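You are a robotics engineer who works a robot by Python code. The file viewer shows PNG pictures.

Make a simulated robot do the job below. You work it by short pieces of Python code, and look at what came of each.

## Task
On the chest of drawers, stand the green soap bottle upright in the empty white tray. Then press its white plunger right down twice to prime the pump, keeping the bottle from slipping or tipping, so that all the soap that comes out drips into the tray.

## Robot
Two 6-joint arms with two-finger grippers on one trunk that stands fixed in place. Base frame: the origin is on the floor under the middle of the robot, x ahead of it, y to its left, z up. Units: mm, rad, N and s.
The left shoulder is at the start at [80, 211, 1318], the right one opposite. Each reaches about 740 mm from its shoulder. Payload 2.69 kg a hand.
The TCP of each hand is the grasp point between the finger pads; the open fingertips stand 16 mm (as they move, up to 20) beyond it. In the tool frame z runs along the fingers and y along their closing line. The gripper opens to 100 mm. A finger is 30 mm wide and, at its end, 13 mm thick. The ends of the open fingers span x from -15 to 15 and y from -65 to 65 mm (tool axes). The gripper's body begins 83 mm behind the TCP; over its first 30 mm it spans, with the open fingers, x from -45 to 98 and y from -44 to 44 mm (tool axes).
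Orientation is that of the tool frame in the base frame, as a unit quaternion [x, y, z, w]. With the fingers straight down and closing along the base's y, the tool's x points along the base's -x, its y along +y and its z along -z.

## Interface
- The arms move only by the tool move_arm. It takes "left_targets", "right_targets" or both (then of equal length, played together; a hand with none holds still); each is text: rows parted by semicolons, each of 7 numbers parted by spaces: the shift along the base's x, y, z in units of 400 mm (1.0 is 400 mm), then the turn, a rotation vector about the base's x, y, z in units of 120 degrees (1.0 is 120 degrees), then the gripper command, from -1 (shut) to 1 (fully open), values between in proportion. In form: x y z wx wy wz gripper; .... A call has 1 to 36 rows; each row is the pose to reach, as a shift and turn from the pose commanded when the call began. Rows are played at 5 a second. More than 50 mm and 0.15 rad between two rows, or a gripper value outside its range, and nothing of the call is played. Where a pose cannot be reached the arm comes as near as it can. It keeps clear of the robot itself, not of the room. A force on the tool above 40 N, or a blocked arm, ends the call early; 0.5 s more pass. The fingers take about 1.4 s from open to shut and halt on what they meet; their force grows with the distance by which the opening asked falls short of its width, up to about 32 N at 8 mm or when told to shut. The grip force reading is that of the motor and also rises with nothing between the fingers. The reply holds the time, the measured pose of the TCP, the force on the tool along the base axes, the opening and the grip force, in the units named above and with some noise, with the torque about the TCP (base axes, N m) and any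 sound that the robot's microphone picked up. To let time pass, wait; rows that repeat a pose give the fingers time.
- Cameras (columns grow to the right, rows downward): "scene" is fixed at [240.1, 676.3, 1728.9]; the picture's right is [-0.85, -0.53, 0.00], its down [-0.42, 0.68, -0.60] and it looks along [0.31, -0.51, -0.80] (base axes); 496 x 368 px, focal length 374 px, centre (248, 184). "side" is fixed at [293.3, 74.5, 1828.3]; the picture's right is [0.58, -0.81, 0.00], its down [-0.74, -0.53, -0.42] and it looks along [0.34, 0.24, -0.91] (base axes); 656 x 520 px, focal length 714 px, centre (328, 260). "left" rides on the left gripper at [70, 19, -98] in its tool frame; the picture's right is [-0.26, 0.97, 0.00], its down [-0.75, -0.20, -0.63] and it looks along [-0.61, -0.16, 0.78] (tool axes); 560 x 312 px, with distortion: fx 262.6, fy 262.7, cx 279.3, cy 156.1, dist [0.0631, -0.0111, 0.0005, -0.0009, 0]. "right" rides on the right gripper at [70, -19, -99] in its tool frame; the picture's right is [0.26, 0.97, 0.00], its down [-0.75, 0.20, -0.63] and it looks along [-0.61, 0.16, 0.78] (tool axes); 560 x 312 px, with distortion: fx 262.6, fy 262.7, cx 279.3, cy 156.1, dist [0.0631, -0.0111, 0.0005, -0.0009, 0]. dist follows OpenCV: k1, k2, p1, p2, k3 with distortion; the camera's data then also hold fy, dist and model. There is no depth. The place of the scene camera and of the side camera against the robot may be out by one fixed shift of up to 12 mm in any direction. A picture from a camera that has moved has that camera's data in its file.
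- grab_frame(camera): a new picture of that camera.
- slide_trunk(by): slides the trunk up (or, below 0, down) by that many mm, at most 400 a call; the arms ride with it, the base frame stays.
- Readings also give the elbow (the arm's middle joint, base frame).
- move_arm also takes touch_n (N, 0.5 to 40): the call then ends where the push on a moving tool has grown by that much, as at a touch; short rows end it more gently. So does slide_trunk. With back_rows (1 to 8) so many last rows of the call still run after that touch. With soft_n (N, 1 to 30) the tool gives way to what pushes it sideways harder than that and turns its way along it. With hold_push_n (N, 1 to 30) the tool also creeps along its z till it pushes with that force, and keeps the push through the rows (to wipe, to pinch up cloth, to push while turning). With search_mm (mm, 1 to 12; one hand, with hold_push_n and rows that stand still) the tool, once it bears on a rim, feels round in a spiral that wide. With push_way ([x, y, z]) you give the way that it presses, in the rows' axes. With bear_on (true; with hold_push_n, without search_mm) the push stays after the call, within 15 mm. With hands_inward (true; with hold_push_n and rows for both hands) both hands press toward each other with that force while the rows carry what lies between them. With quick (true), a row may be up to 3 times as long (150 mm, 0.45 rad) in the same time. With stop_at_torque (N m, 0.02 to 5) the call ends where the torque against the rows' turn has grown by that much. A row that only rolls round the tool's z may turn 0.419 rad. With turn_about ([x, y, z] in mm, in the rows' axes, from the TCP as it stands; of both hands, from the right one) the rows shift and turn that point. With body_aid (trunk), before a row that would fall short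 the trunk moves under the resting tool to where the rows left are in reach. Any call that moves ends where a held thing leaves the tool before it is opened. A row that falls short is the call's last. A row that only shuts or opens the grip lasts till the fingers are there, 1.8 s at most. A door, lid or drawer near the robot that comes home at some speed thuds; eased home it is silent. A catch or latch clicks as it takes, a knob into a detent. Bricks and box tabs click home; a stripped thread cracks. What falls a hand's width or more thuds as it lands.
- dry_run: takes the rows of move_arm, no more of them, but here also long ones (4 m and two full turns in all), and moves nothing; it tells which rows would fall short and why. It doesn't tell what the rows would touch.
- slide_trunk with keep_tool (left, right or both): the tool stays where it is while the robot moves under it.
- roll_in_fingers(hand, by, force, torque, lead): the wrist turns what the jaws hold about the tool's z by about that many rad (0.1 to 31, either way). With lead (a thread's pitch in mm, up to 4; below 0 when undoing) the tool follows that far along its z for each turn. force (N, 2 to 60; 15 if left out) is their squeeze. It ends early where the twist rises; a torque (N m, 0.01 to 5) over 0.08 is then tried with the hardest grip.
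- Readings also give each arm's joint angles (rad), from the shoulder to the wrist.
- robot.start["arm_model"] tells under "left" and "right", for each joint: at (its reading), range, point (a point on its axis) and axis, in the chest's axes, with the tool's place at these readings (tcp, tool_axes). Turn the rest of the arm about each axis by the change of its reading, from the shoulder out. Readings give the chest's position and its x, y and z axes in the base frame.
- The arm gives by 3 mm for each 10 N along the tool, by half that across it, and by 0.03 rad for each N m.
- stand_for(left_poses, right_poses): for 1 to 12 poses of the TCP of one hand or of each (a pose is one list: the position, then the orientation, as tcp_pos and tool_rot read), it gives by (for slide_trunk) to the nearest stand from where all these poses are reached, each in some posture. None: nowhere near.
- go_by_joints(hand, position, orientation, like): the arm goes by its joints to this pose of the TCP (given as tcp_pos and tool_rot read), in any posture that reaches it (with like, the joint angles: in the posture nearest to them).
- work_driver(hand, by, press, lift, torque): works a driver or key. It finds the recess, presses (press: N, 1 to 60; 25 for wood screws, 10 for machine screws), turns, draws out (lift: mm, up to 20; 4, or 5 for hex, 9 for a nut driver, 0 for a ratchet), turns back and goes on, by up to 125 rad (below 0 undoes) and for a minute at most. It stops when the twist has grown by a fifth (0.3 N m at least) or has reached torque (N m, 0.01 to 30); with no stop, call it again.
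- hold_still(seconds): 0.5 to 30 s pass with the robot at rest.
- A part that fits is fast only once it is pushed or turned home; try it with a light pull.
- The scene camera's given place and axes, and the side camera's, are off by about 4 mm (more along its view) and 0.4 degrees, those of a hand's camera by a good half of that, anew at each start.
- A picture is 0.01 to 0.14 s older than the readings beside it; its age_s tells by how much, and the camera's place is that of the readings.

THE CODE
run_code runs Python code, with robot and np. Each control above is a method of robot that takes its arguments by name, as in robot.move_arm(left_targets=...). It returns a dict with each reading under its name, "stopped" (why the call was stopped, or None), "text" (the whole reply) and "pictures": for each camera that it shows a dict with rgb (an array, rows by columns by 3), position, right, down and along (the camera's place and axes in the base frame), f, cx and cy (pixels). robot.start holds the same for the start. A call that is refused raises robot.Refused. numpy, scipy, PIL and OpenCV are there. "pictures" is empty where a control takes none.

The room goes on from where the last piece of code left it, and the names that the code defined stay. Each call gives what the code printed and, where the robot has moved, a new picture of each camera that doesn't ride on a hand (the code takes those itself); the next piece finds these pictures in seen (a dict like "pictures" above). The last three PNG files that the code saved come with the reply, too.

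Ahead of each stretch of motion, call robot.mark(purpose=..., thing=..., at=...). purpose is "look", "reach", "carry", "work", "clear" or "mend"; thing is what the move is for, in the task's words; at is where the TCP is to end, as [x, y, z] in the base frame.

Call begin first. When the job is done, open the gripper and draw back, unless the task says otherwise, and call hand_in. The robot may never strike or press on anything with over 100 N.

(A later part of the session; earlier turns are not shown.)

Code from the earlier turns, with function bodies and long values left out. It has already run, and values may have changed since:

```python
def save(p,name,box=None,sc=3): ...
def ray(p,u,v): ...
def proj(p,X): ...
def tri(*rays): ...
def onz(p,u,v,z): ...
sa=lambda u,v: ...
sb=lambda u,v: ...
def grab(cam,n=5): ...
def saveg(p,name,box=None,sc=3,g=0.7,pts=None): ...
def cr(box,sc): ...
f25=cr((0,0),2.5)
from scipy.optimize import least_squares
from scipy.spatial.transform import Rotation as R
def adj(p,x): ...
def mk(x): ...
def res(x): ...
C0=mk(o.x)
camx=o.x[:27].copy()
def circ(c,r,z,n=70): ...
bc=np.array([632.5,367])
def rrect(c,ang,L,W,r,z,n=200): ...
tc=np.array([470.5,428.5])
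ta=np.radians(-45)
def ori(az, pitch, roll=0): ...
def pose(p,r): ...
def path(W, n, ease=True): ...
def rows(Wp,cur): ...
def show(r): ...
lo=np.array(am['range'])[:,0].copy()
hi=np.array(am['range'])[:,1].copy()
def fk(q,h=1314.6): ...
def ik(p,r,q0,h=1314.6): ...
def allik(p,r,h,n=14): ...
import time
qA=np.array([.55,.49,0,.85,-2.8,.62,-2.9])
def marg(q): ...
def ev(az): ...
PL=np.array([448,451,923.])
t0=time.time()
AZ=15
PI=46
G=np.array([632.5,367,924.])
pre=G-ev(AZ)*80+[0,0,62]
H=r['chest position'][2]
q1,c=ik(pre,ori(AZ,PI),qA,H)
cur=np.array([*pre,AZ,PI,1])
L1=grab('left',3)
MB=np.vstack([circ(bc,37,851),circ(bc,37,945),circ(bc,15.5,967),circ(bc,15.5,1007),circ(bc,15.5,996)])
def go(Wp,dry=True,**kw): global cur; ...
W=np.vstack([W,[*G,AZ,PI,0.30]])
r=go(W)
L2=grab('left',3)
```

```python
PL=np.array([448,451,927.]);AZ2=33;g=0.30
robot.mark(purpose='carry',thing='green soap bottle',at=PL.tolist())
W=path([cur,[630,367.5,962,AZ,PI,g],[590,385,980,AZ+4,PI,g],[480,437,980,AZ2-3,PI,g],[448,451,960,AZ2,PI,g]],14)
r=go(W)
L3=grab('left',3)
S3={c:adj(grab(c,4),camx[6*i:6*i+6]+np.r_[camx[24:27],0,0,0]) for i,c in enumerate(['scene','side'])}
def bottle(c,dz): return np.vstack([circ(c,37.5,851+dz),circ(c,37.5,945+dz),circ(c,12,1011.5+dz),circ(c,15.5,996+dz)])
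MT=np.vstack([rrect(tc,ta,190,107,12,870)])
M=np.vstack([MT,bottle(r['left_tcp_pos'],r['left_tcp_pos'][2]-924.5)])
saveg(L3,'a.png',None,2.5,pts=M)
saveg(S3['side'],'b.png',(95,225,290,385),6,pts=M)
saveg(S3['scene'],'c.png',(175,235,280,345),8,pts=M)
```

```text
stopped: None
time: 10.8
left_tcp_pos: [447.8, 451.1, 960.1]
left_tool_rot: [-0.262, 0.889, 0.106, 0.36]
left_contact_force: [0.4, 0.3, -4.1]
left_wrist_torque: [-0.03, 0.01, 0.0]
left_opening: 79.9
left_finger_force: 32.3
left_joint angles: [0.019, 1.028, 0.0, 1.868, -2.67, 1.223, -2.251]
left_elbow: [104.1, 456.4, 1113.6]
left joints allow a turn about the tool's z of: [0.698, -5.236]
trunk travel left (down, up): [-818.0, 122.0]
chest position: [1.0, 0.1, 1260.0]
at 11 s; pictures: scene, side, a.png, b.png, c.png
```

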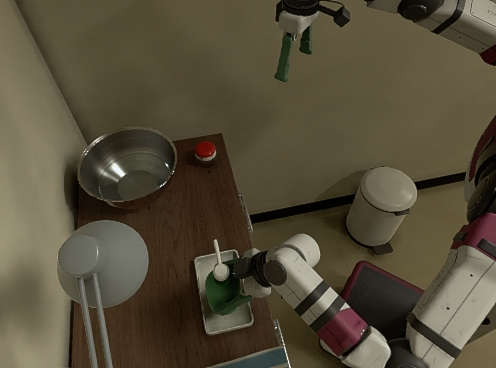

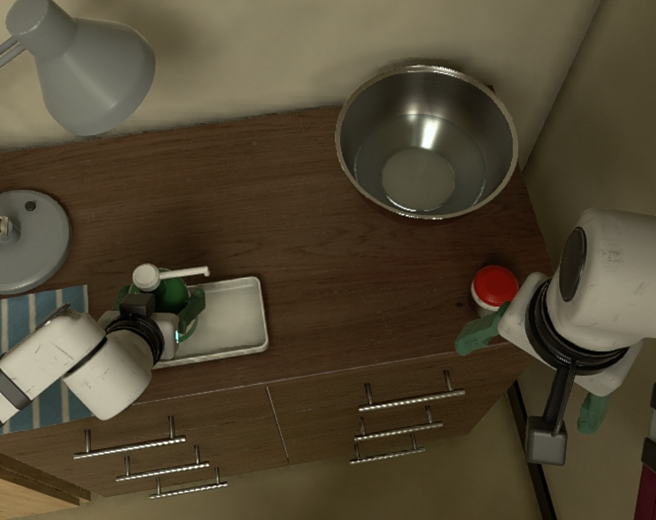

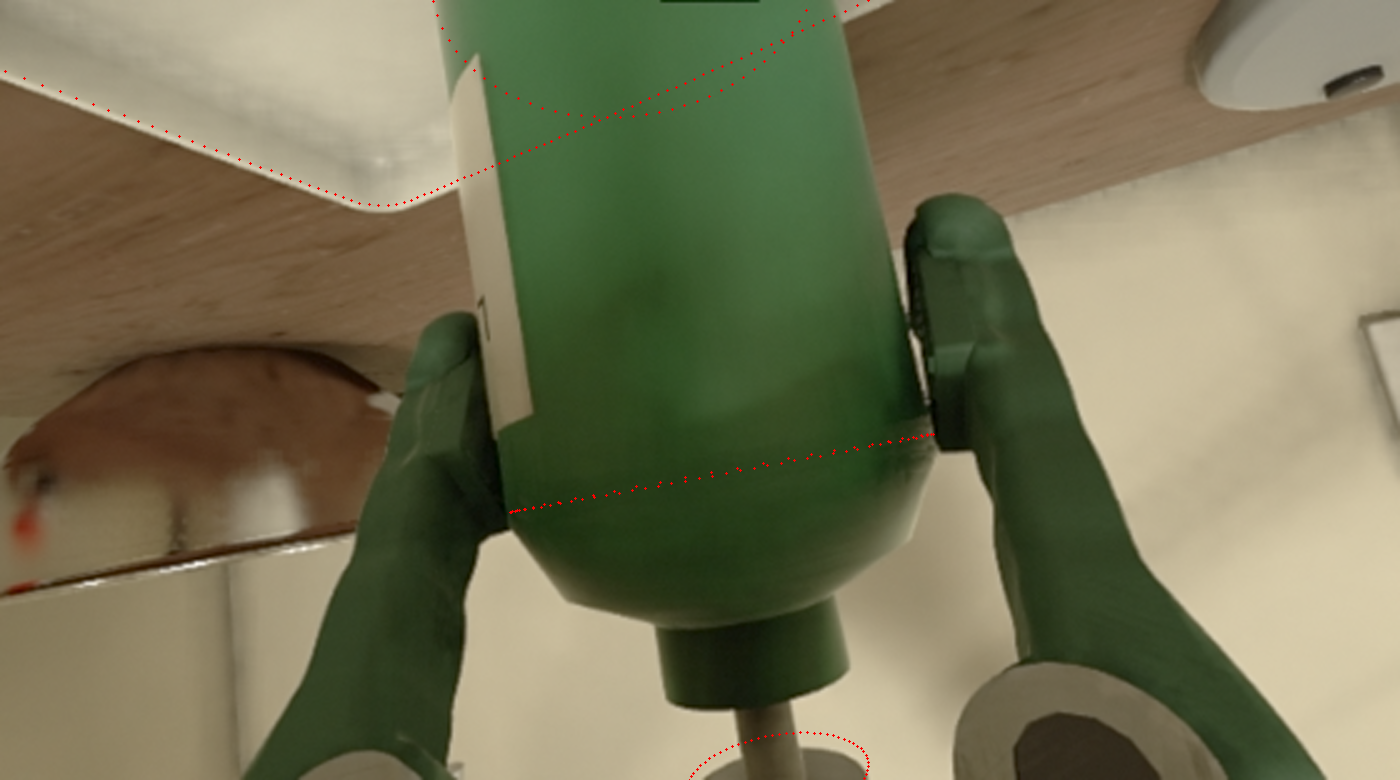

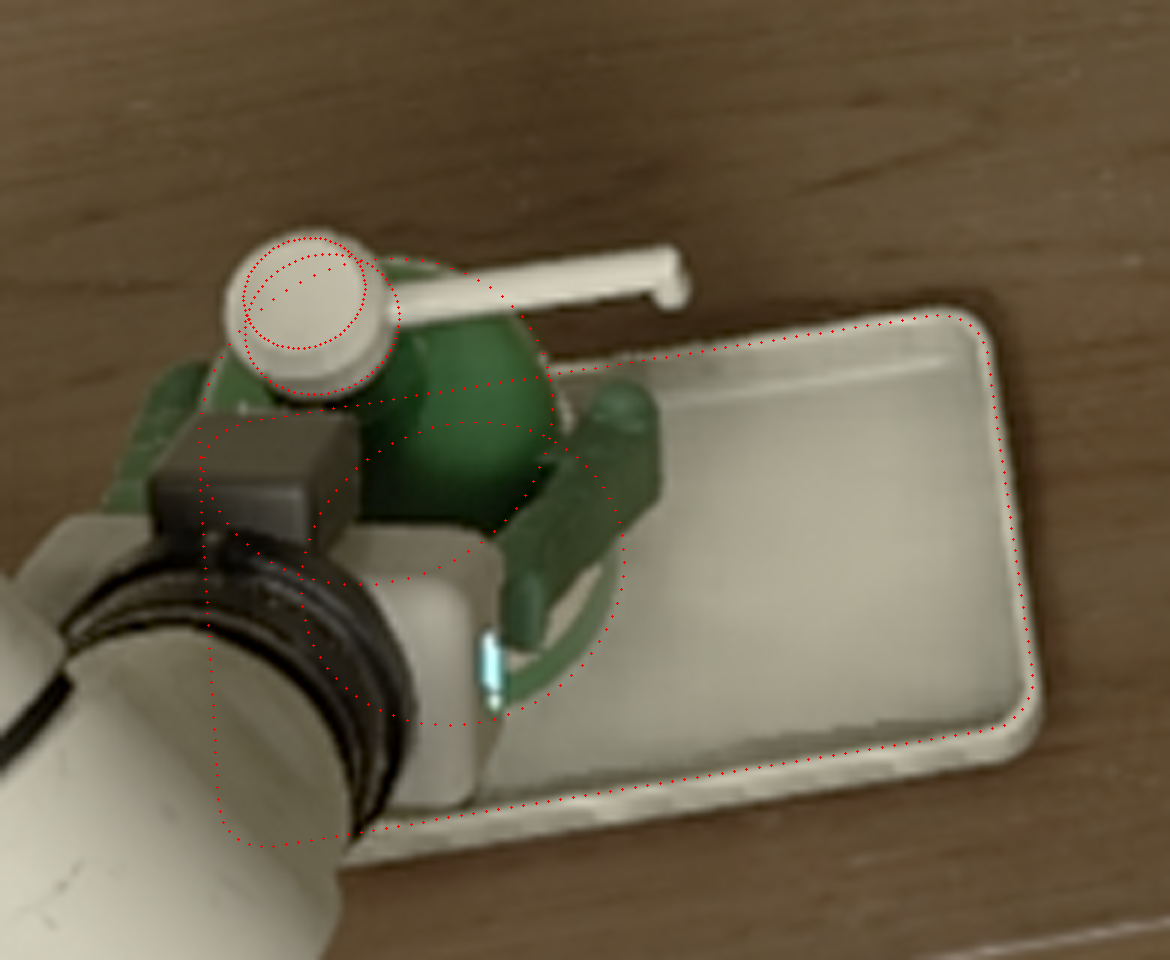

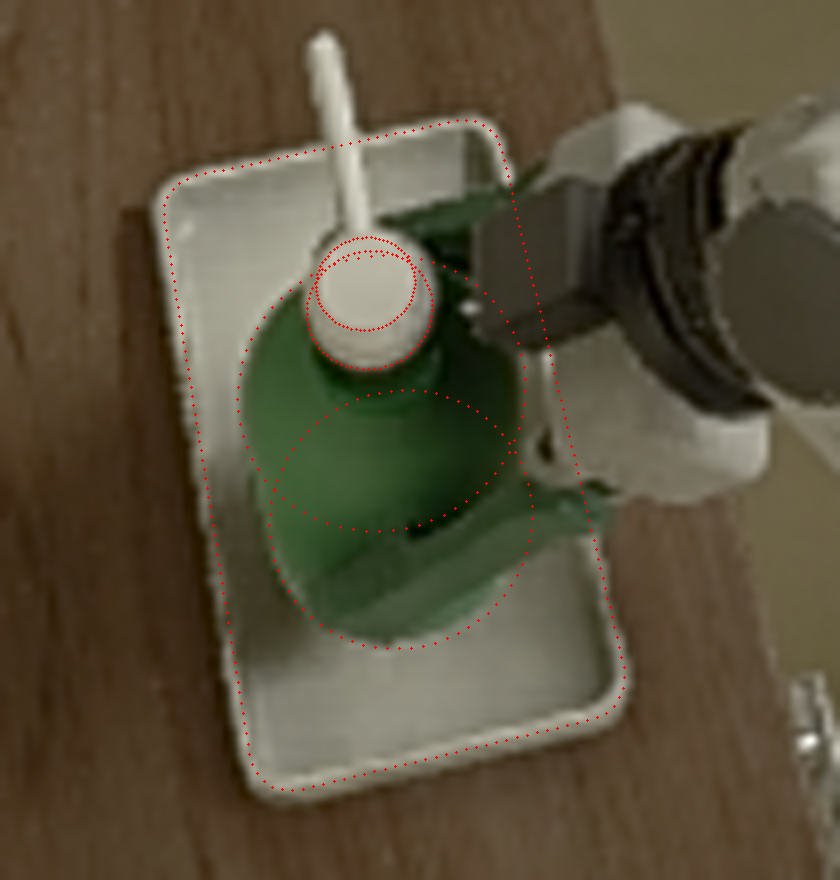

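```python
W=[[448,451,z,AZ2,PI,g] for z in [950,940,935,932,930,928.5,927,925.5,924,922.5]]
r=go(W,touch_n=3.5)
L4=grab('left',3)
saveg(L4,'a.png',None,2,pts=np.vstack([MT,bottle(r['left_tcp_pos'],r['left_tcp_pos'][2]-924.5)]))
```

```text
stopped: stopped in row 10 (left hand): the force on the tool changed by as much as was asked; the commanded pose now lies on the row's line, as far along as the tool got
time: 13.6
left_tcp_pos: [447.6, 451.0, 927.4]
left_tool_rot: [-0.261, 0.889, 0.105, 0.36]
left_contact_force: [0.3, -0.1, -2.9]
left_wrist_torque: [0.02, -0.03, -0.01]
left_opening: 79.9
left_finger_force: 31.6
left_joint angles: [-0.002, 0.932, 0.0, 1.805, -2.749, 1.157, -2.302]
left_elbow: [97.5, 444.3, 1088.8]
left joints allow a turn about the tool's z of: [0.698, -5.236]
trunk travel left (down, up): [-818.0, 122.0]
chest position: [0.8, -0.1, 1260.0]
stopped in row 10 (left hand): the force on the tool changed by as much as was asked; the commanded pose now lies on the row's line, as far along as the tool got
at 14 s; pictures: scene, side, a.png
```

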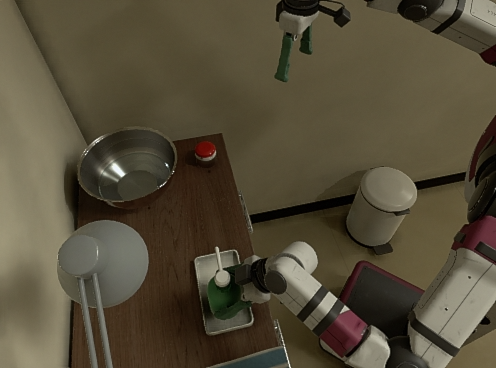

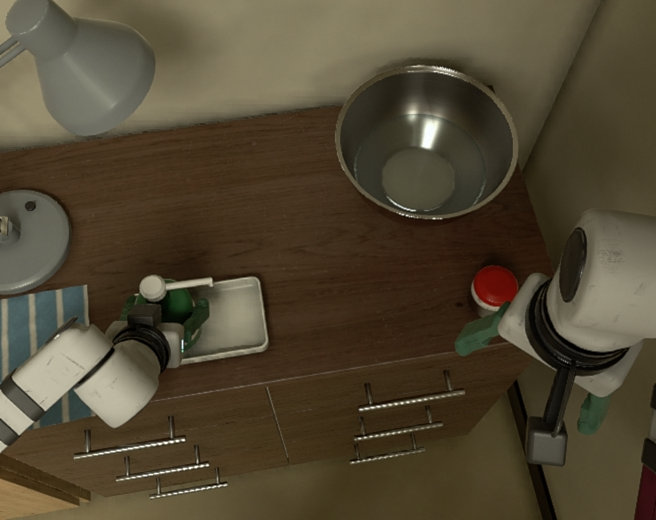

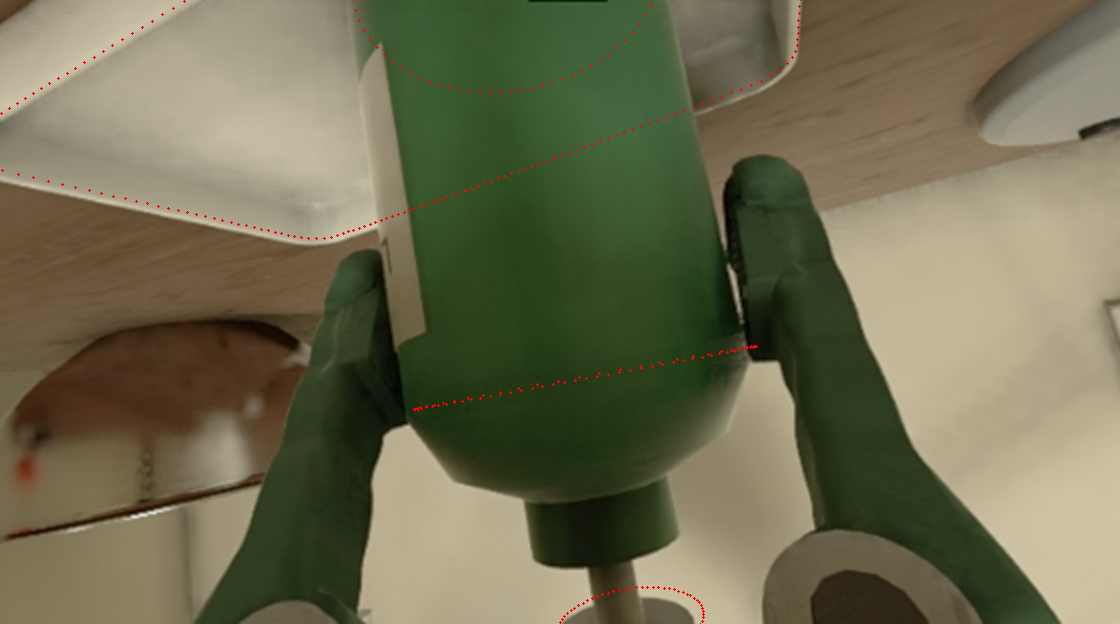

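```python
side_pts=[(155,62),(150,88),(135,112),(115,127),(90,135),(65,127),(48,108),(148,42)]
scene_pts=[f25(*p) for p in [(371,650),(355,598),(310,560),(260,550),(200,570),(360,700),(320,748),(260,769),(190,753),(150,705)]]
def f(x):
    n=R.from_rotvec([x[4],x[5],0]).apply([0,0,1]);out=[]
    for c,ps in [('side',side_pts),('scene',scene_pts)]:
        for uv in ps:
            o,d=ray(C0[c],*uv);X=o+d*((x[:3]-o)@n)/(d@n);out.append(np.linalg.norm(X-x[:3])-x[3])
    return out+[x[4]*5,x[5]*5]
o=least_squares(f,[567,585,1187,70,0,0]);print(o.x.round(2),o.cost)
B=np.array([448.,451,0]);e2=ev(AZ2)
print('gap axis to shade',np.linalg.norm(o.x[:2]-B[:2])-o.x[3])
def wp(back,z,pt,gr): return [*(B-e2*back+[0,0,z]),AZ2,pt,gr]
c1=cur.copy();c1[5]=1
Wc=path([c1,wp(40,956,47,1),wp(62,1000,56,1),wp(48,1046,73,1),wp(0,1050,90,1)],16)
back=(B-Wc[:,:3])@e2
Wc[:,5]=np.interp(np.arange(16),[5,13],[1,-1])
q=np.array(r['left_joint angles'])
for w,b in zip(Wc,back):
    q,c=ik(w[:3],ori(w[3],w[4]),q,1260);print(round(b),w.round(1),q.round(2),round(c,2),fk(q,1260)[2][3].round())
print(robot.dry_run(left_targets=rows(np.vstack([c1,Wc,wp(0,1030,90,-1),wp(0,1005,90,-1)]),cur))['text'])
```

```text
[ 569.41  583.03 1186.52   68.19   -0.16   -0.26] 10.9585315709864
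gap axis to shade 111.17922590212244
7 [442.4 447.5 930.7  33.   46.    1. ] [-0.01  0.94  0.    1.84 -2.75  1.18 -2.28] 0.0 [  94.  446. 1091.]
16 [434.3 442.2 936.4  33.   46.1   1. ] [-0.03  0.96 -0.    1.89 -2.74  1.21 -2.25] 0.0 [  89.  449. 1095.]
28 [424.5 435.8 944.5  33.   46.4   1. ] [-0.05  0.99 -0.    1.96 -2.73  1.25 -2.2 ] 0.0 [  85.  454. 1102.]
39 [415.1 429.6 955.1  33.   47.    1. ] [-0.07  1.04 -0.    2.02 -2.7   1.29 -2.16] 0.0 [  82.  461. 1113.]
49 [406.5 424.1 969.1  33.   48.7   1. ] [-0.06  1.1  -0.    2.07 -2.63  1.34 -2.12] 0.0 [  84.  469. 1128.]
59 [398.8 419.  986.   33.   52.3   1. ] [-0.03  1.18 -0.    2.09 -2.5   1.39 -2.09] 0.0 [  91.  479. 1150.]
62 [ 396.   417.3 1002.4   33.    56.6    0.8] [ 0.02  1.25  0.    2.06 -2.35  1.44 -2.1 ] 0.0 [ 101.  486. 1170.]
60 [ 397.8  418.4 1019.5   33.    61.4    0.5] [ 0.08  1.3   0.    2.   -2.21  1.48 -2.14] 0.0 [ 112.  489. 1185.]
55 [ 401.5  420.8 1035.4   33.    66.5    0.2] [ 0.16  1.31  0.    1.91 -2.09  1.56 -2.22] 0.0 [ 125.  489. 1193.]
50 [ 406.3  423.9 1045.    33.    71.6    0. ] [ 0.25  1.29 -0.    1.8  -2.03  1.65 -2.31] 0.0 [ 140.  485. 1191.]
43 [ 412.1  427.7 1047.3   33.    76.2   -0.2] [ 0.32  1.24 -0.    1.69 -2.02  1.74 -2.39] 0.0 [ 155.  480. 1184.]
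33 [ 420.4  433.1 1048.6   33.    80.3   -0.5] [ 0.39  1.19  0.    1.57 -2.04  1.81 -2.48] 0.0 [ 172.  472. 1179.]
22 [ 429.3  438.9 1049.4   33.    83.8   -0.8] [ 0.47  1.15  0.    1.45 -2.07  1.88 -2.56] 0.0 [ 189.  465. 1176.]
13 [ 437.5  444.2 1049.8   33.    86.6   -1. ] [ 0.53  1.12 -0.    1.34 -2.11  1.92 -2.63] 0.0 [ 204.  458. 1176.]
5 [ 443.9  448.3 1050.    33.    88.7   -1. ] [ 0.58  1.09  0.    1.25 -2.15  1.95 -2.69] 0.0 [ 215.  453. 1177.]
0 [ 448.  451. 1050.   33.   90.   -1.] [ 0.62  1.08 -0.    1.2  -2.18  1.97 -2.73] 0.0 [ 222.  449. 1178.]
every row is in reach
at 14 s; pictures: scene, side
```

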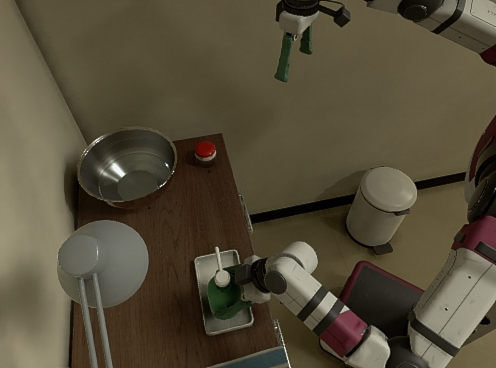

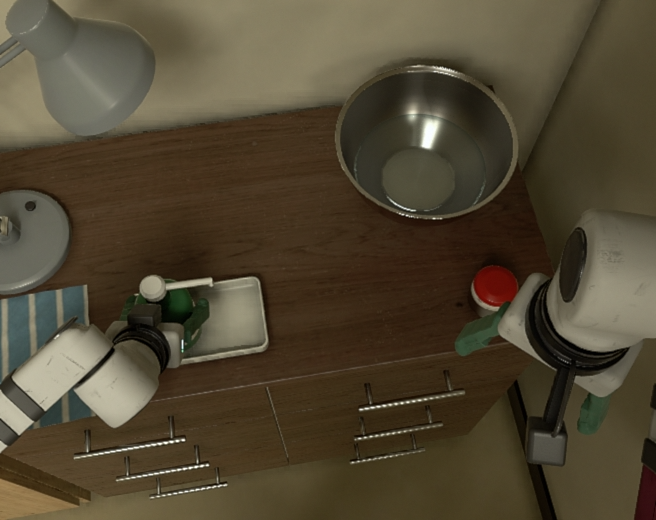

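```python
robot.mark(purpose='clear',thing='green soap bottle',at=[float(x) for x in c1[:3]])
r=go([c1],dry=False)
if r['left_opening']>95:
    robot.mark(purpose='reach',thing='white plunger',at=[448,451,1050])
    r=go(Wc)
L5=grab('left',4)
S5={c:adj(grab(c,4),camx[6*i:6*i+6]+np.r_[camx[24:27],0,0,0]) for i,c in enumerate(['scene','side'])}
R5=grab('right',4)
M=np.vstack([MT,bottle(B,3)])
saveg(L5,'a.png',None,2.5,pts=M)
saveg(S5['side'],'b.png',(95,225,290,385),6,pts=M)
saveg(S5['scene'],'c.png',(175,235,280,345),8,pts=M)
```

```text
stopped: None
time: 15.0
left_tcp_pos: [447.8, 451.2, 927.1]
left_tool_rot: [-0.262, 0.889, 0.106, 0.36]
left_contact_force: [0.4, -0.3, 0.4]
left_mean force: [-0.01, -0.01, -0.24]
left_wrist_torque: [0.01, -0.02, 0.02]
left_opening: 99.7
left_finger_force: 0.0
left_joint angles: [-0.002, 0.93, 0.0, 1.799, -2.749, 1.154, -2.304]
left_elbow: [97.5, 444.3, 1088.8]
left joints allow a turn about the tool's z of: [0.698, -5.236]
trunk travel left (down, up): [-818.0, 122.0]
chest position: [1.7, 0.6, 1260.5]
stopped: None
time: 18.6
left_tcp_pos: [448.3, 450.7, 1048.7]
left_tool_rot: [-0.281, 0.96, -0.003, -0.001]
left_contact_force: [0.2, 0.4, -0.5]
left_wrist_torque: [0.01, 0.01, 0.01]
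left_opening: 0.0
left_finger_force: 29.6
left_joint angles: [0.62, 1.075, 0.0, 1.189, -2.176, 1.967, -2.737]
left_elbow: [222.0, 449.5, 1182.6]
left joints allow a turn about the tool's z of: [0.175, -5.585]
trunk travel left (down, up): [-818.0, 122.0]
chest position: [2.0, 0.5, 1260.5]
at 19 s; pictures: scene, side, a.png, b.png, c.png
```

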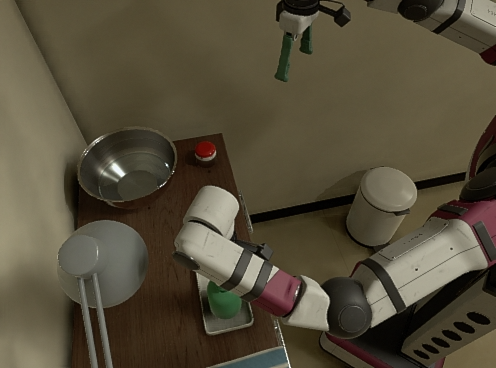

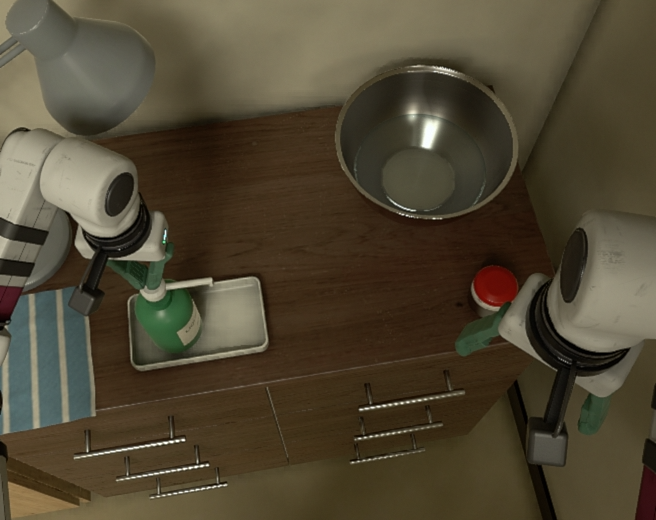

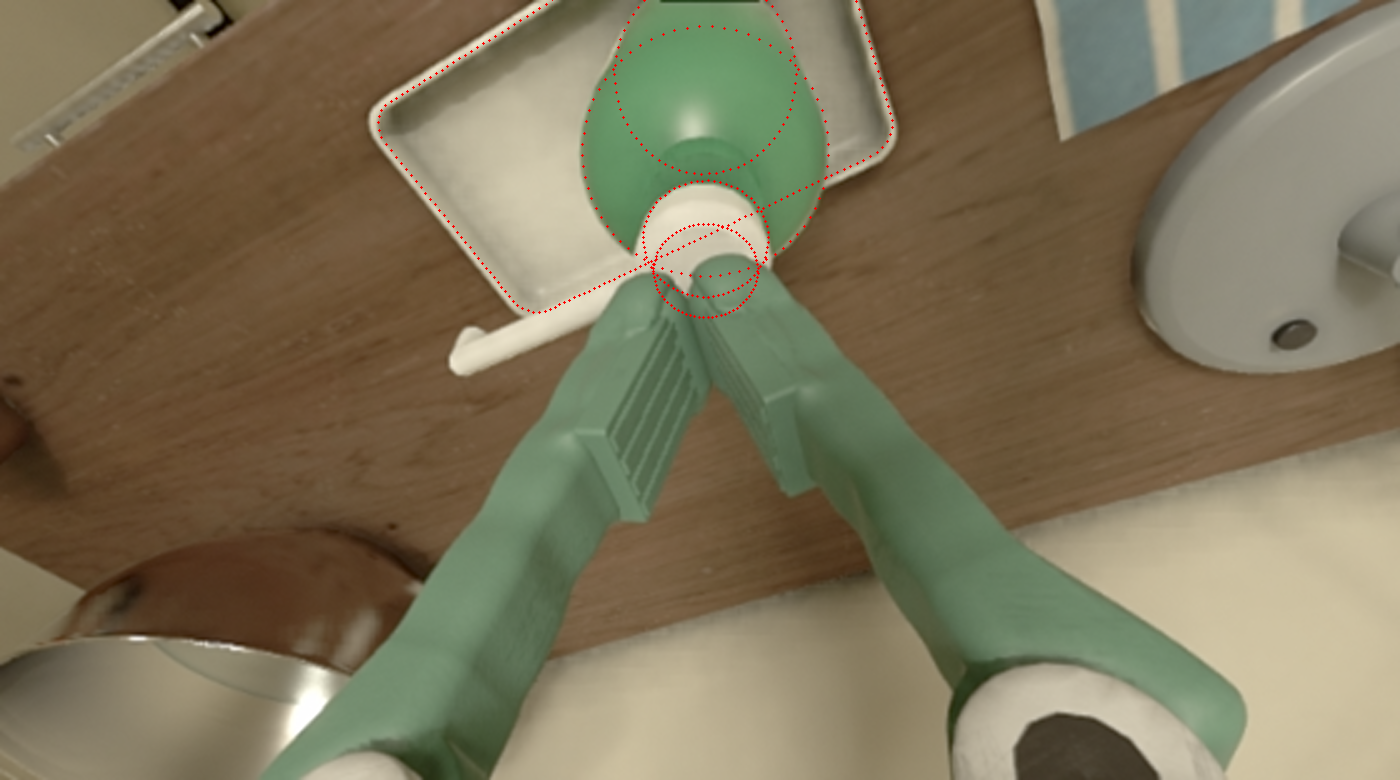

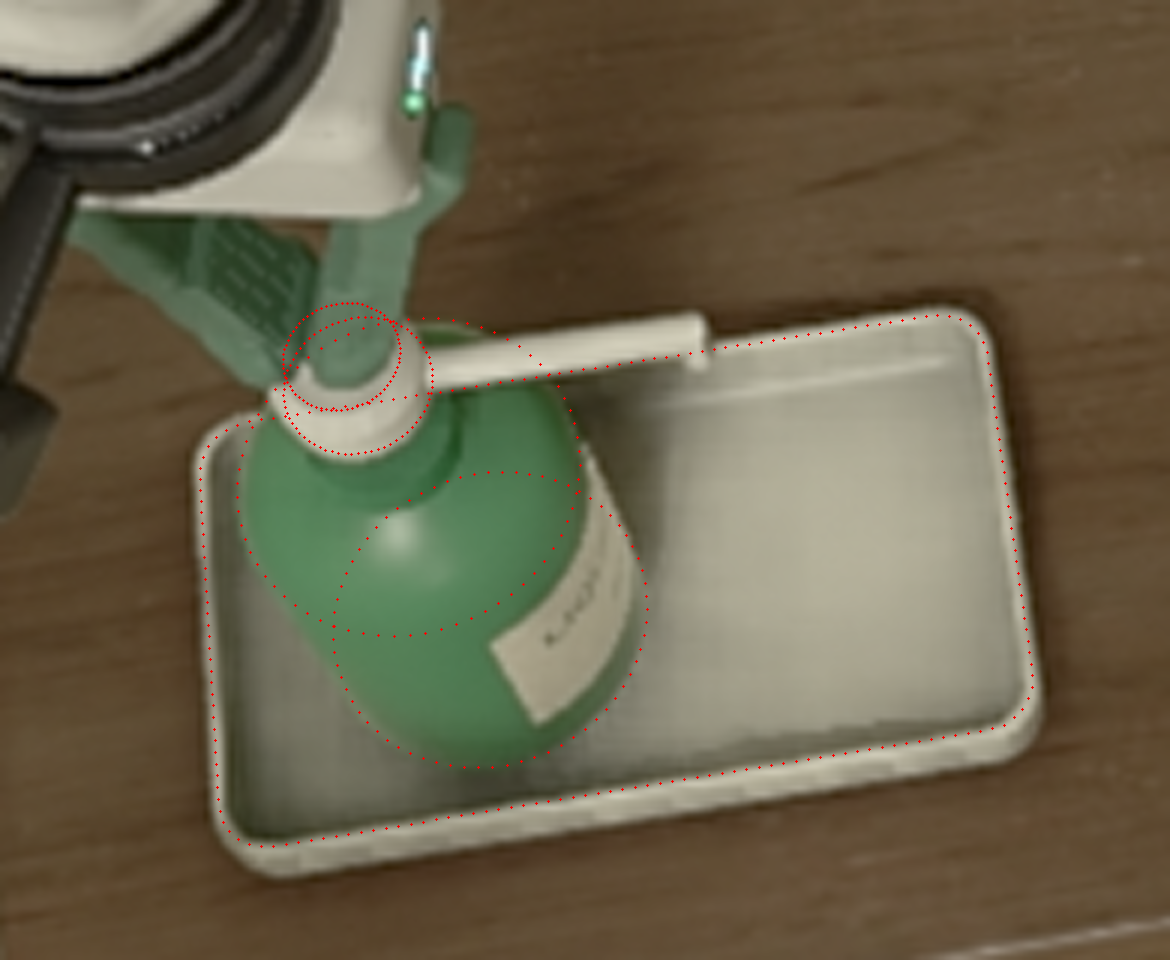

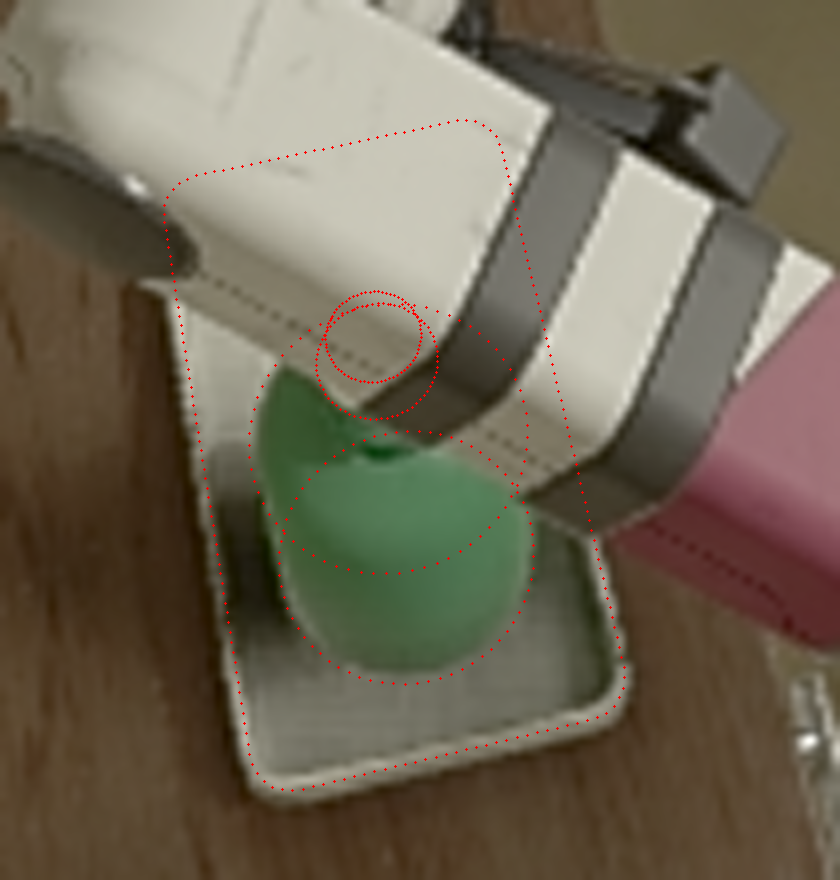

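```python
robot.mark(purpose='work',thing='white plunger',at=[448,451,1017])
def zs(L): return [[448,451,z,AZ2,90,-1] for z in L]
r=go(zs([1045,1040,1036,1033,1030,1027,1024,1021,1018.5,1016]),touch_n=28)
def look(tag):
    L=grab('left',2);S=adj(grab('side',3),camx[6:12]+np.r_[camx[24:27],0,0,0]);Rr=grab('right',3)
    saveg(L,'a.png',(120,0,400,200),4)
    saveg(S,'b.png',(95,225,290,385),6,pts=M)
    return L,S,Rr
K1=look('1')
```

```text
stopped: None
time: 21.0
left_tcp_pos: [448.6, 450.2, 1021.1]
left_tool_rot: [-0.282, 0.959, -0.002, 0.002]
left_contact_force: [-0.1, 1.3, 9.0]
left_wrist_torque: [-0.01, 0.0, -0.04]
left_opening: 0.0
left_finger_force: 26.6
left_joint angles: [0.569, 1.04, 0.0, 1.178, -2.204, 1.897, -2.749]
left_elbow: [215.7, 444.1, 1166.2]
left joints allow a turn about the tool's z of: [0.175, -5.76]
trunk travel left (down, up): [-818.0, 122.0]
chest position: [-0.7, -0.9, 1260.2]
at 22 s; pictures: scene, side, a.png, b.png
```

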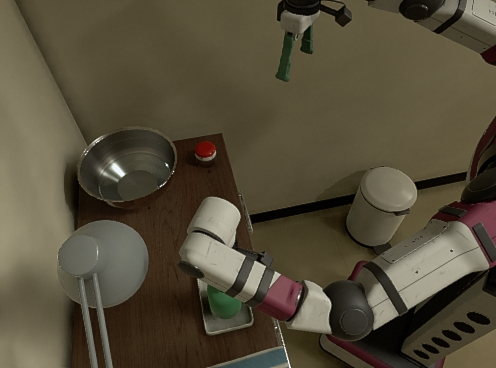

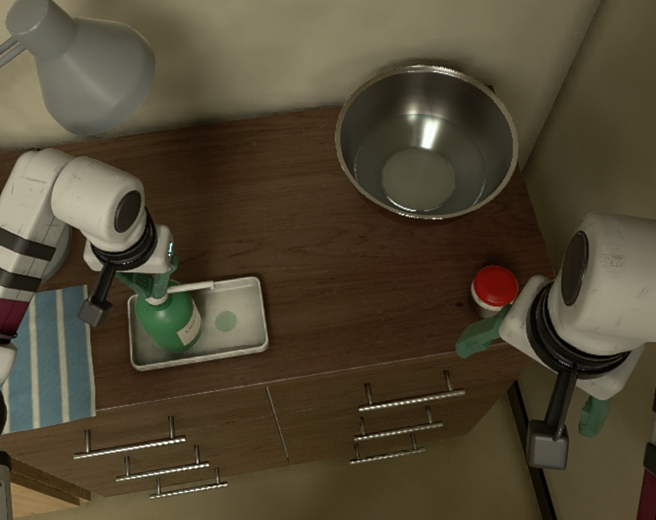

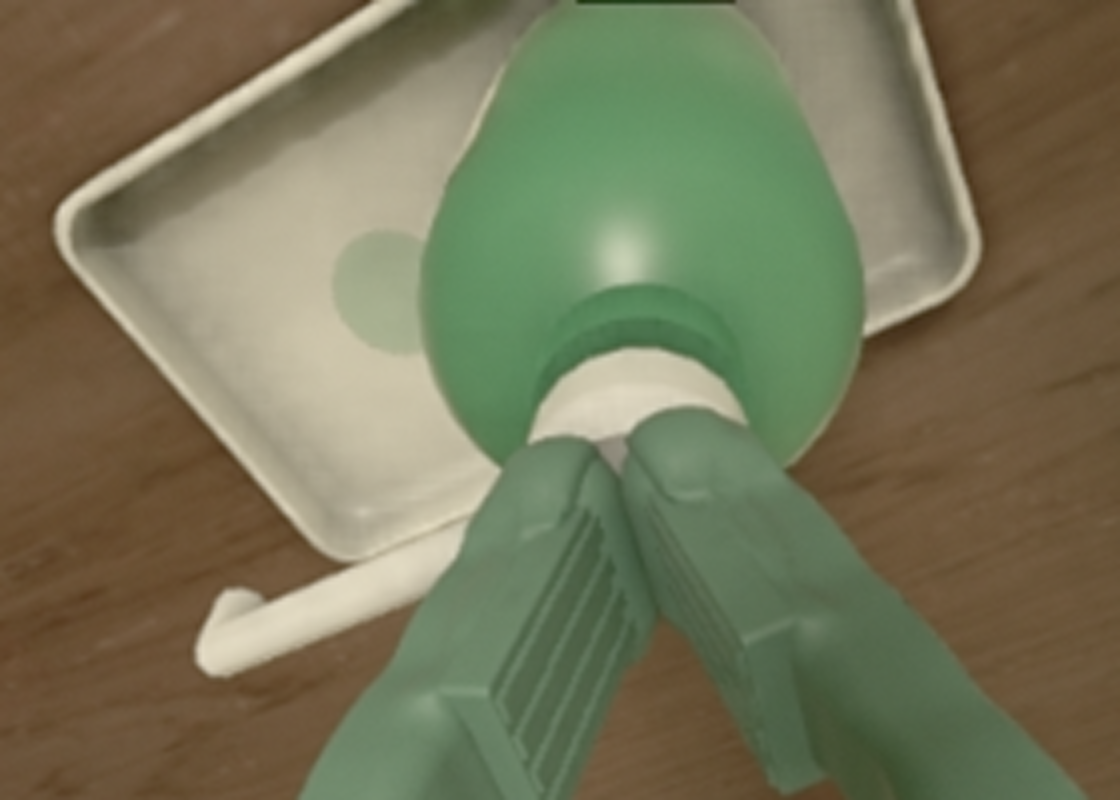

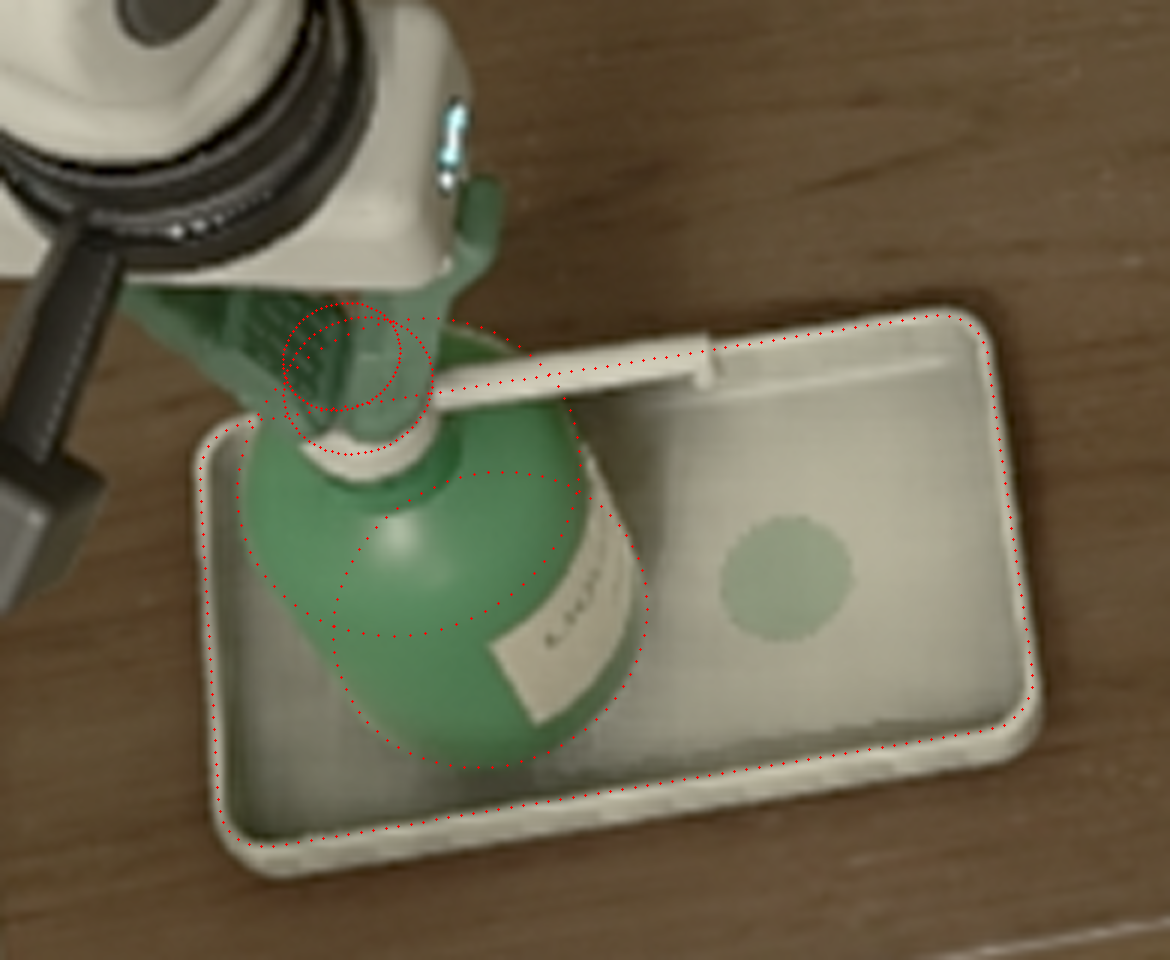

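```python
r=go(zs([1013,1010,1007.5,1005]),touch_n=18)
K2=look('2')
saveg(K2[2],'c.png',(440,0,560,130),7)
```

```text
stopped: None
time: 22.8
left_tcp_pos: [448.6, 450.0, 1018.2]
left_tool_rot: [-0.281, 0.96, 0.0, 0.005]
left_contact_force: [0.4, 2.2, 20.7]
left_wrist_torque: [0.0, 0.02, 0.04]
left_opening: 0.0
left_finger_force: 26.7
left_joint angles: [0.564, 1.033, 0.0, 1.171, -2.213, 1.883, -2.754]
left_elbow: [218.3, 445.5, 1160.2]
left joints allow a turn about the tool's z of: [0.175, -5.76]
trunk travel left (down, up): [-818.0, 122.0]
chest position: [-1.8, -1.9, 1260.7]
at 23 s; pictures: scene, side, a.png, b.png, c.png
```

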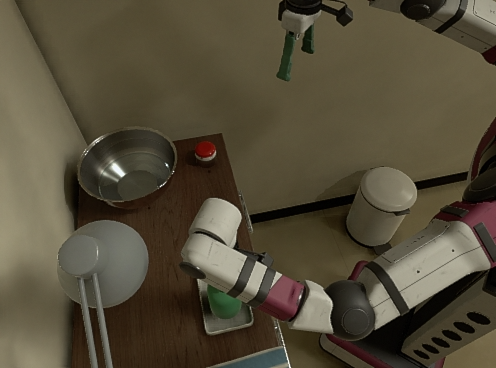

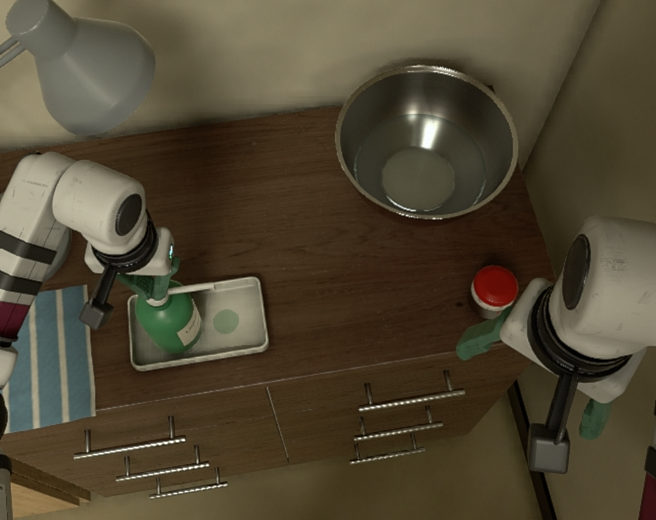

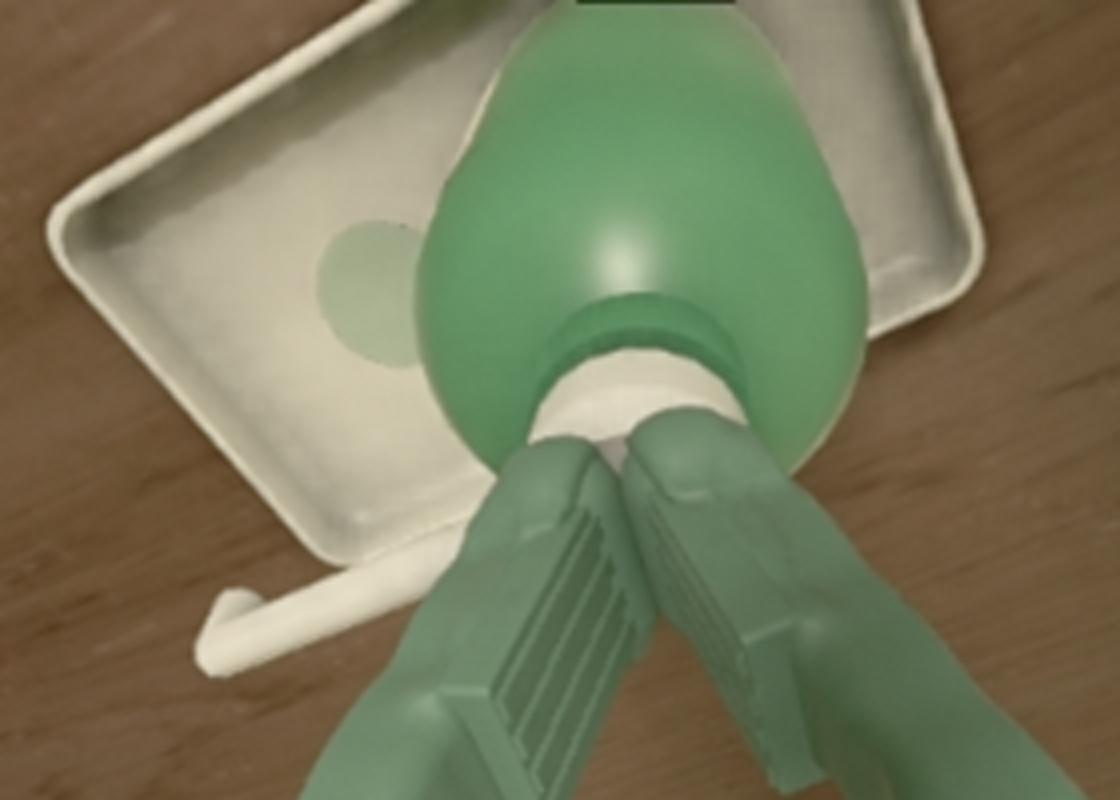

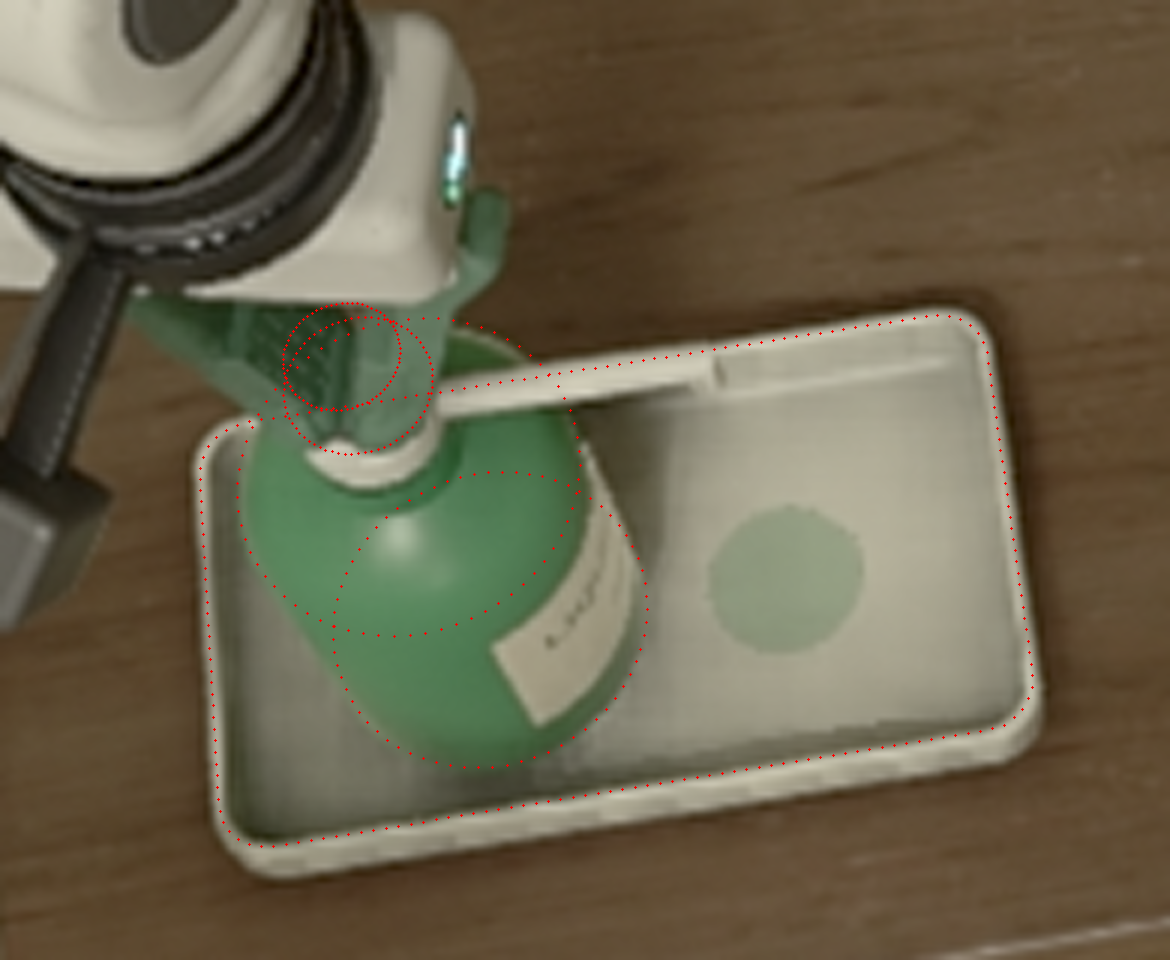

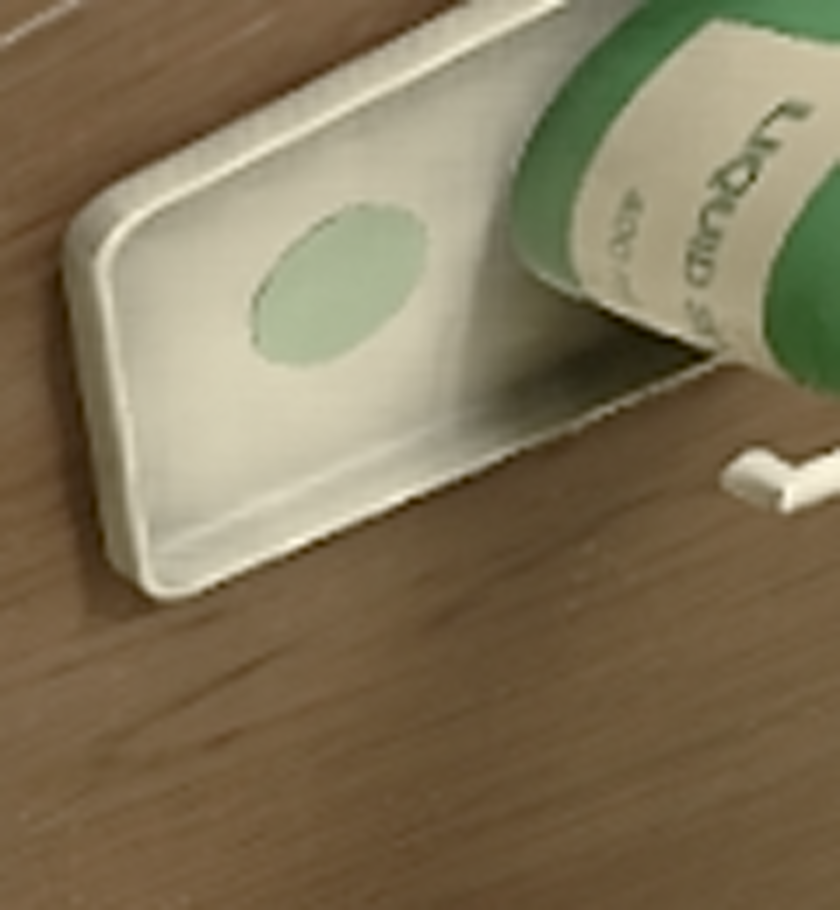

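```python
robot.mark(purpose='work',thing='white plunger',at=[448,451,1040])
r=go(zs([1012,1022,1032,1040]))
K3=look('3')
a=np.hstack([p['rgb'][265:320,130:230] for p in [S5['side'],K2[1],K3[1]]])
saveg({'rgb':a},'c.png',None,5)
```

```text
stopped: None
time: 24.1
left_tcp_pos: [448.6, 451.5, 1040.1]
left_tool_rot: [-0.282, 0.959, -0.002, 0.0]
left_contact_force: [-0.2, -0.5, -0.6]
left_wrist_torque: [0.0, 0.01, 0.0]
left_opening: 0.0
left_finger_force: 30.1
left_joint angles: [0.6, 1.066, 0.0, 1.189, -2.182, 1.944, -2.738]
left_elbow: [217.5, 449.4, 1174.5]
left joints allow a turn about the tool's z of: [0.175, -5.585]
trunk travel left (down, up): [-818.0, 122.0]
chest position: [-0.1, -0.4, 1260.5]
at 24 s; pictures: scene, side, a.png, b.png, c.png
```

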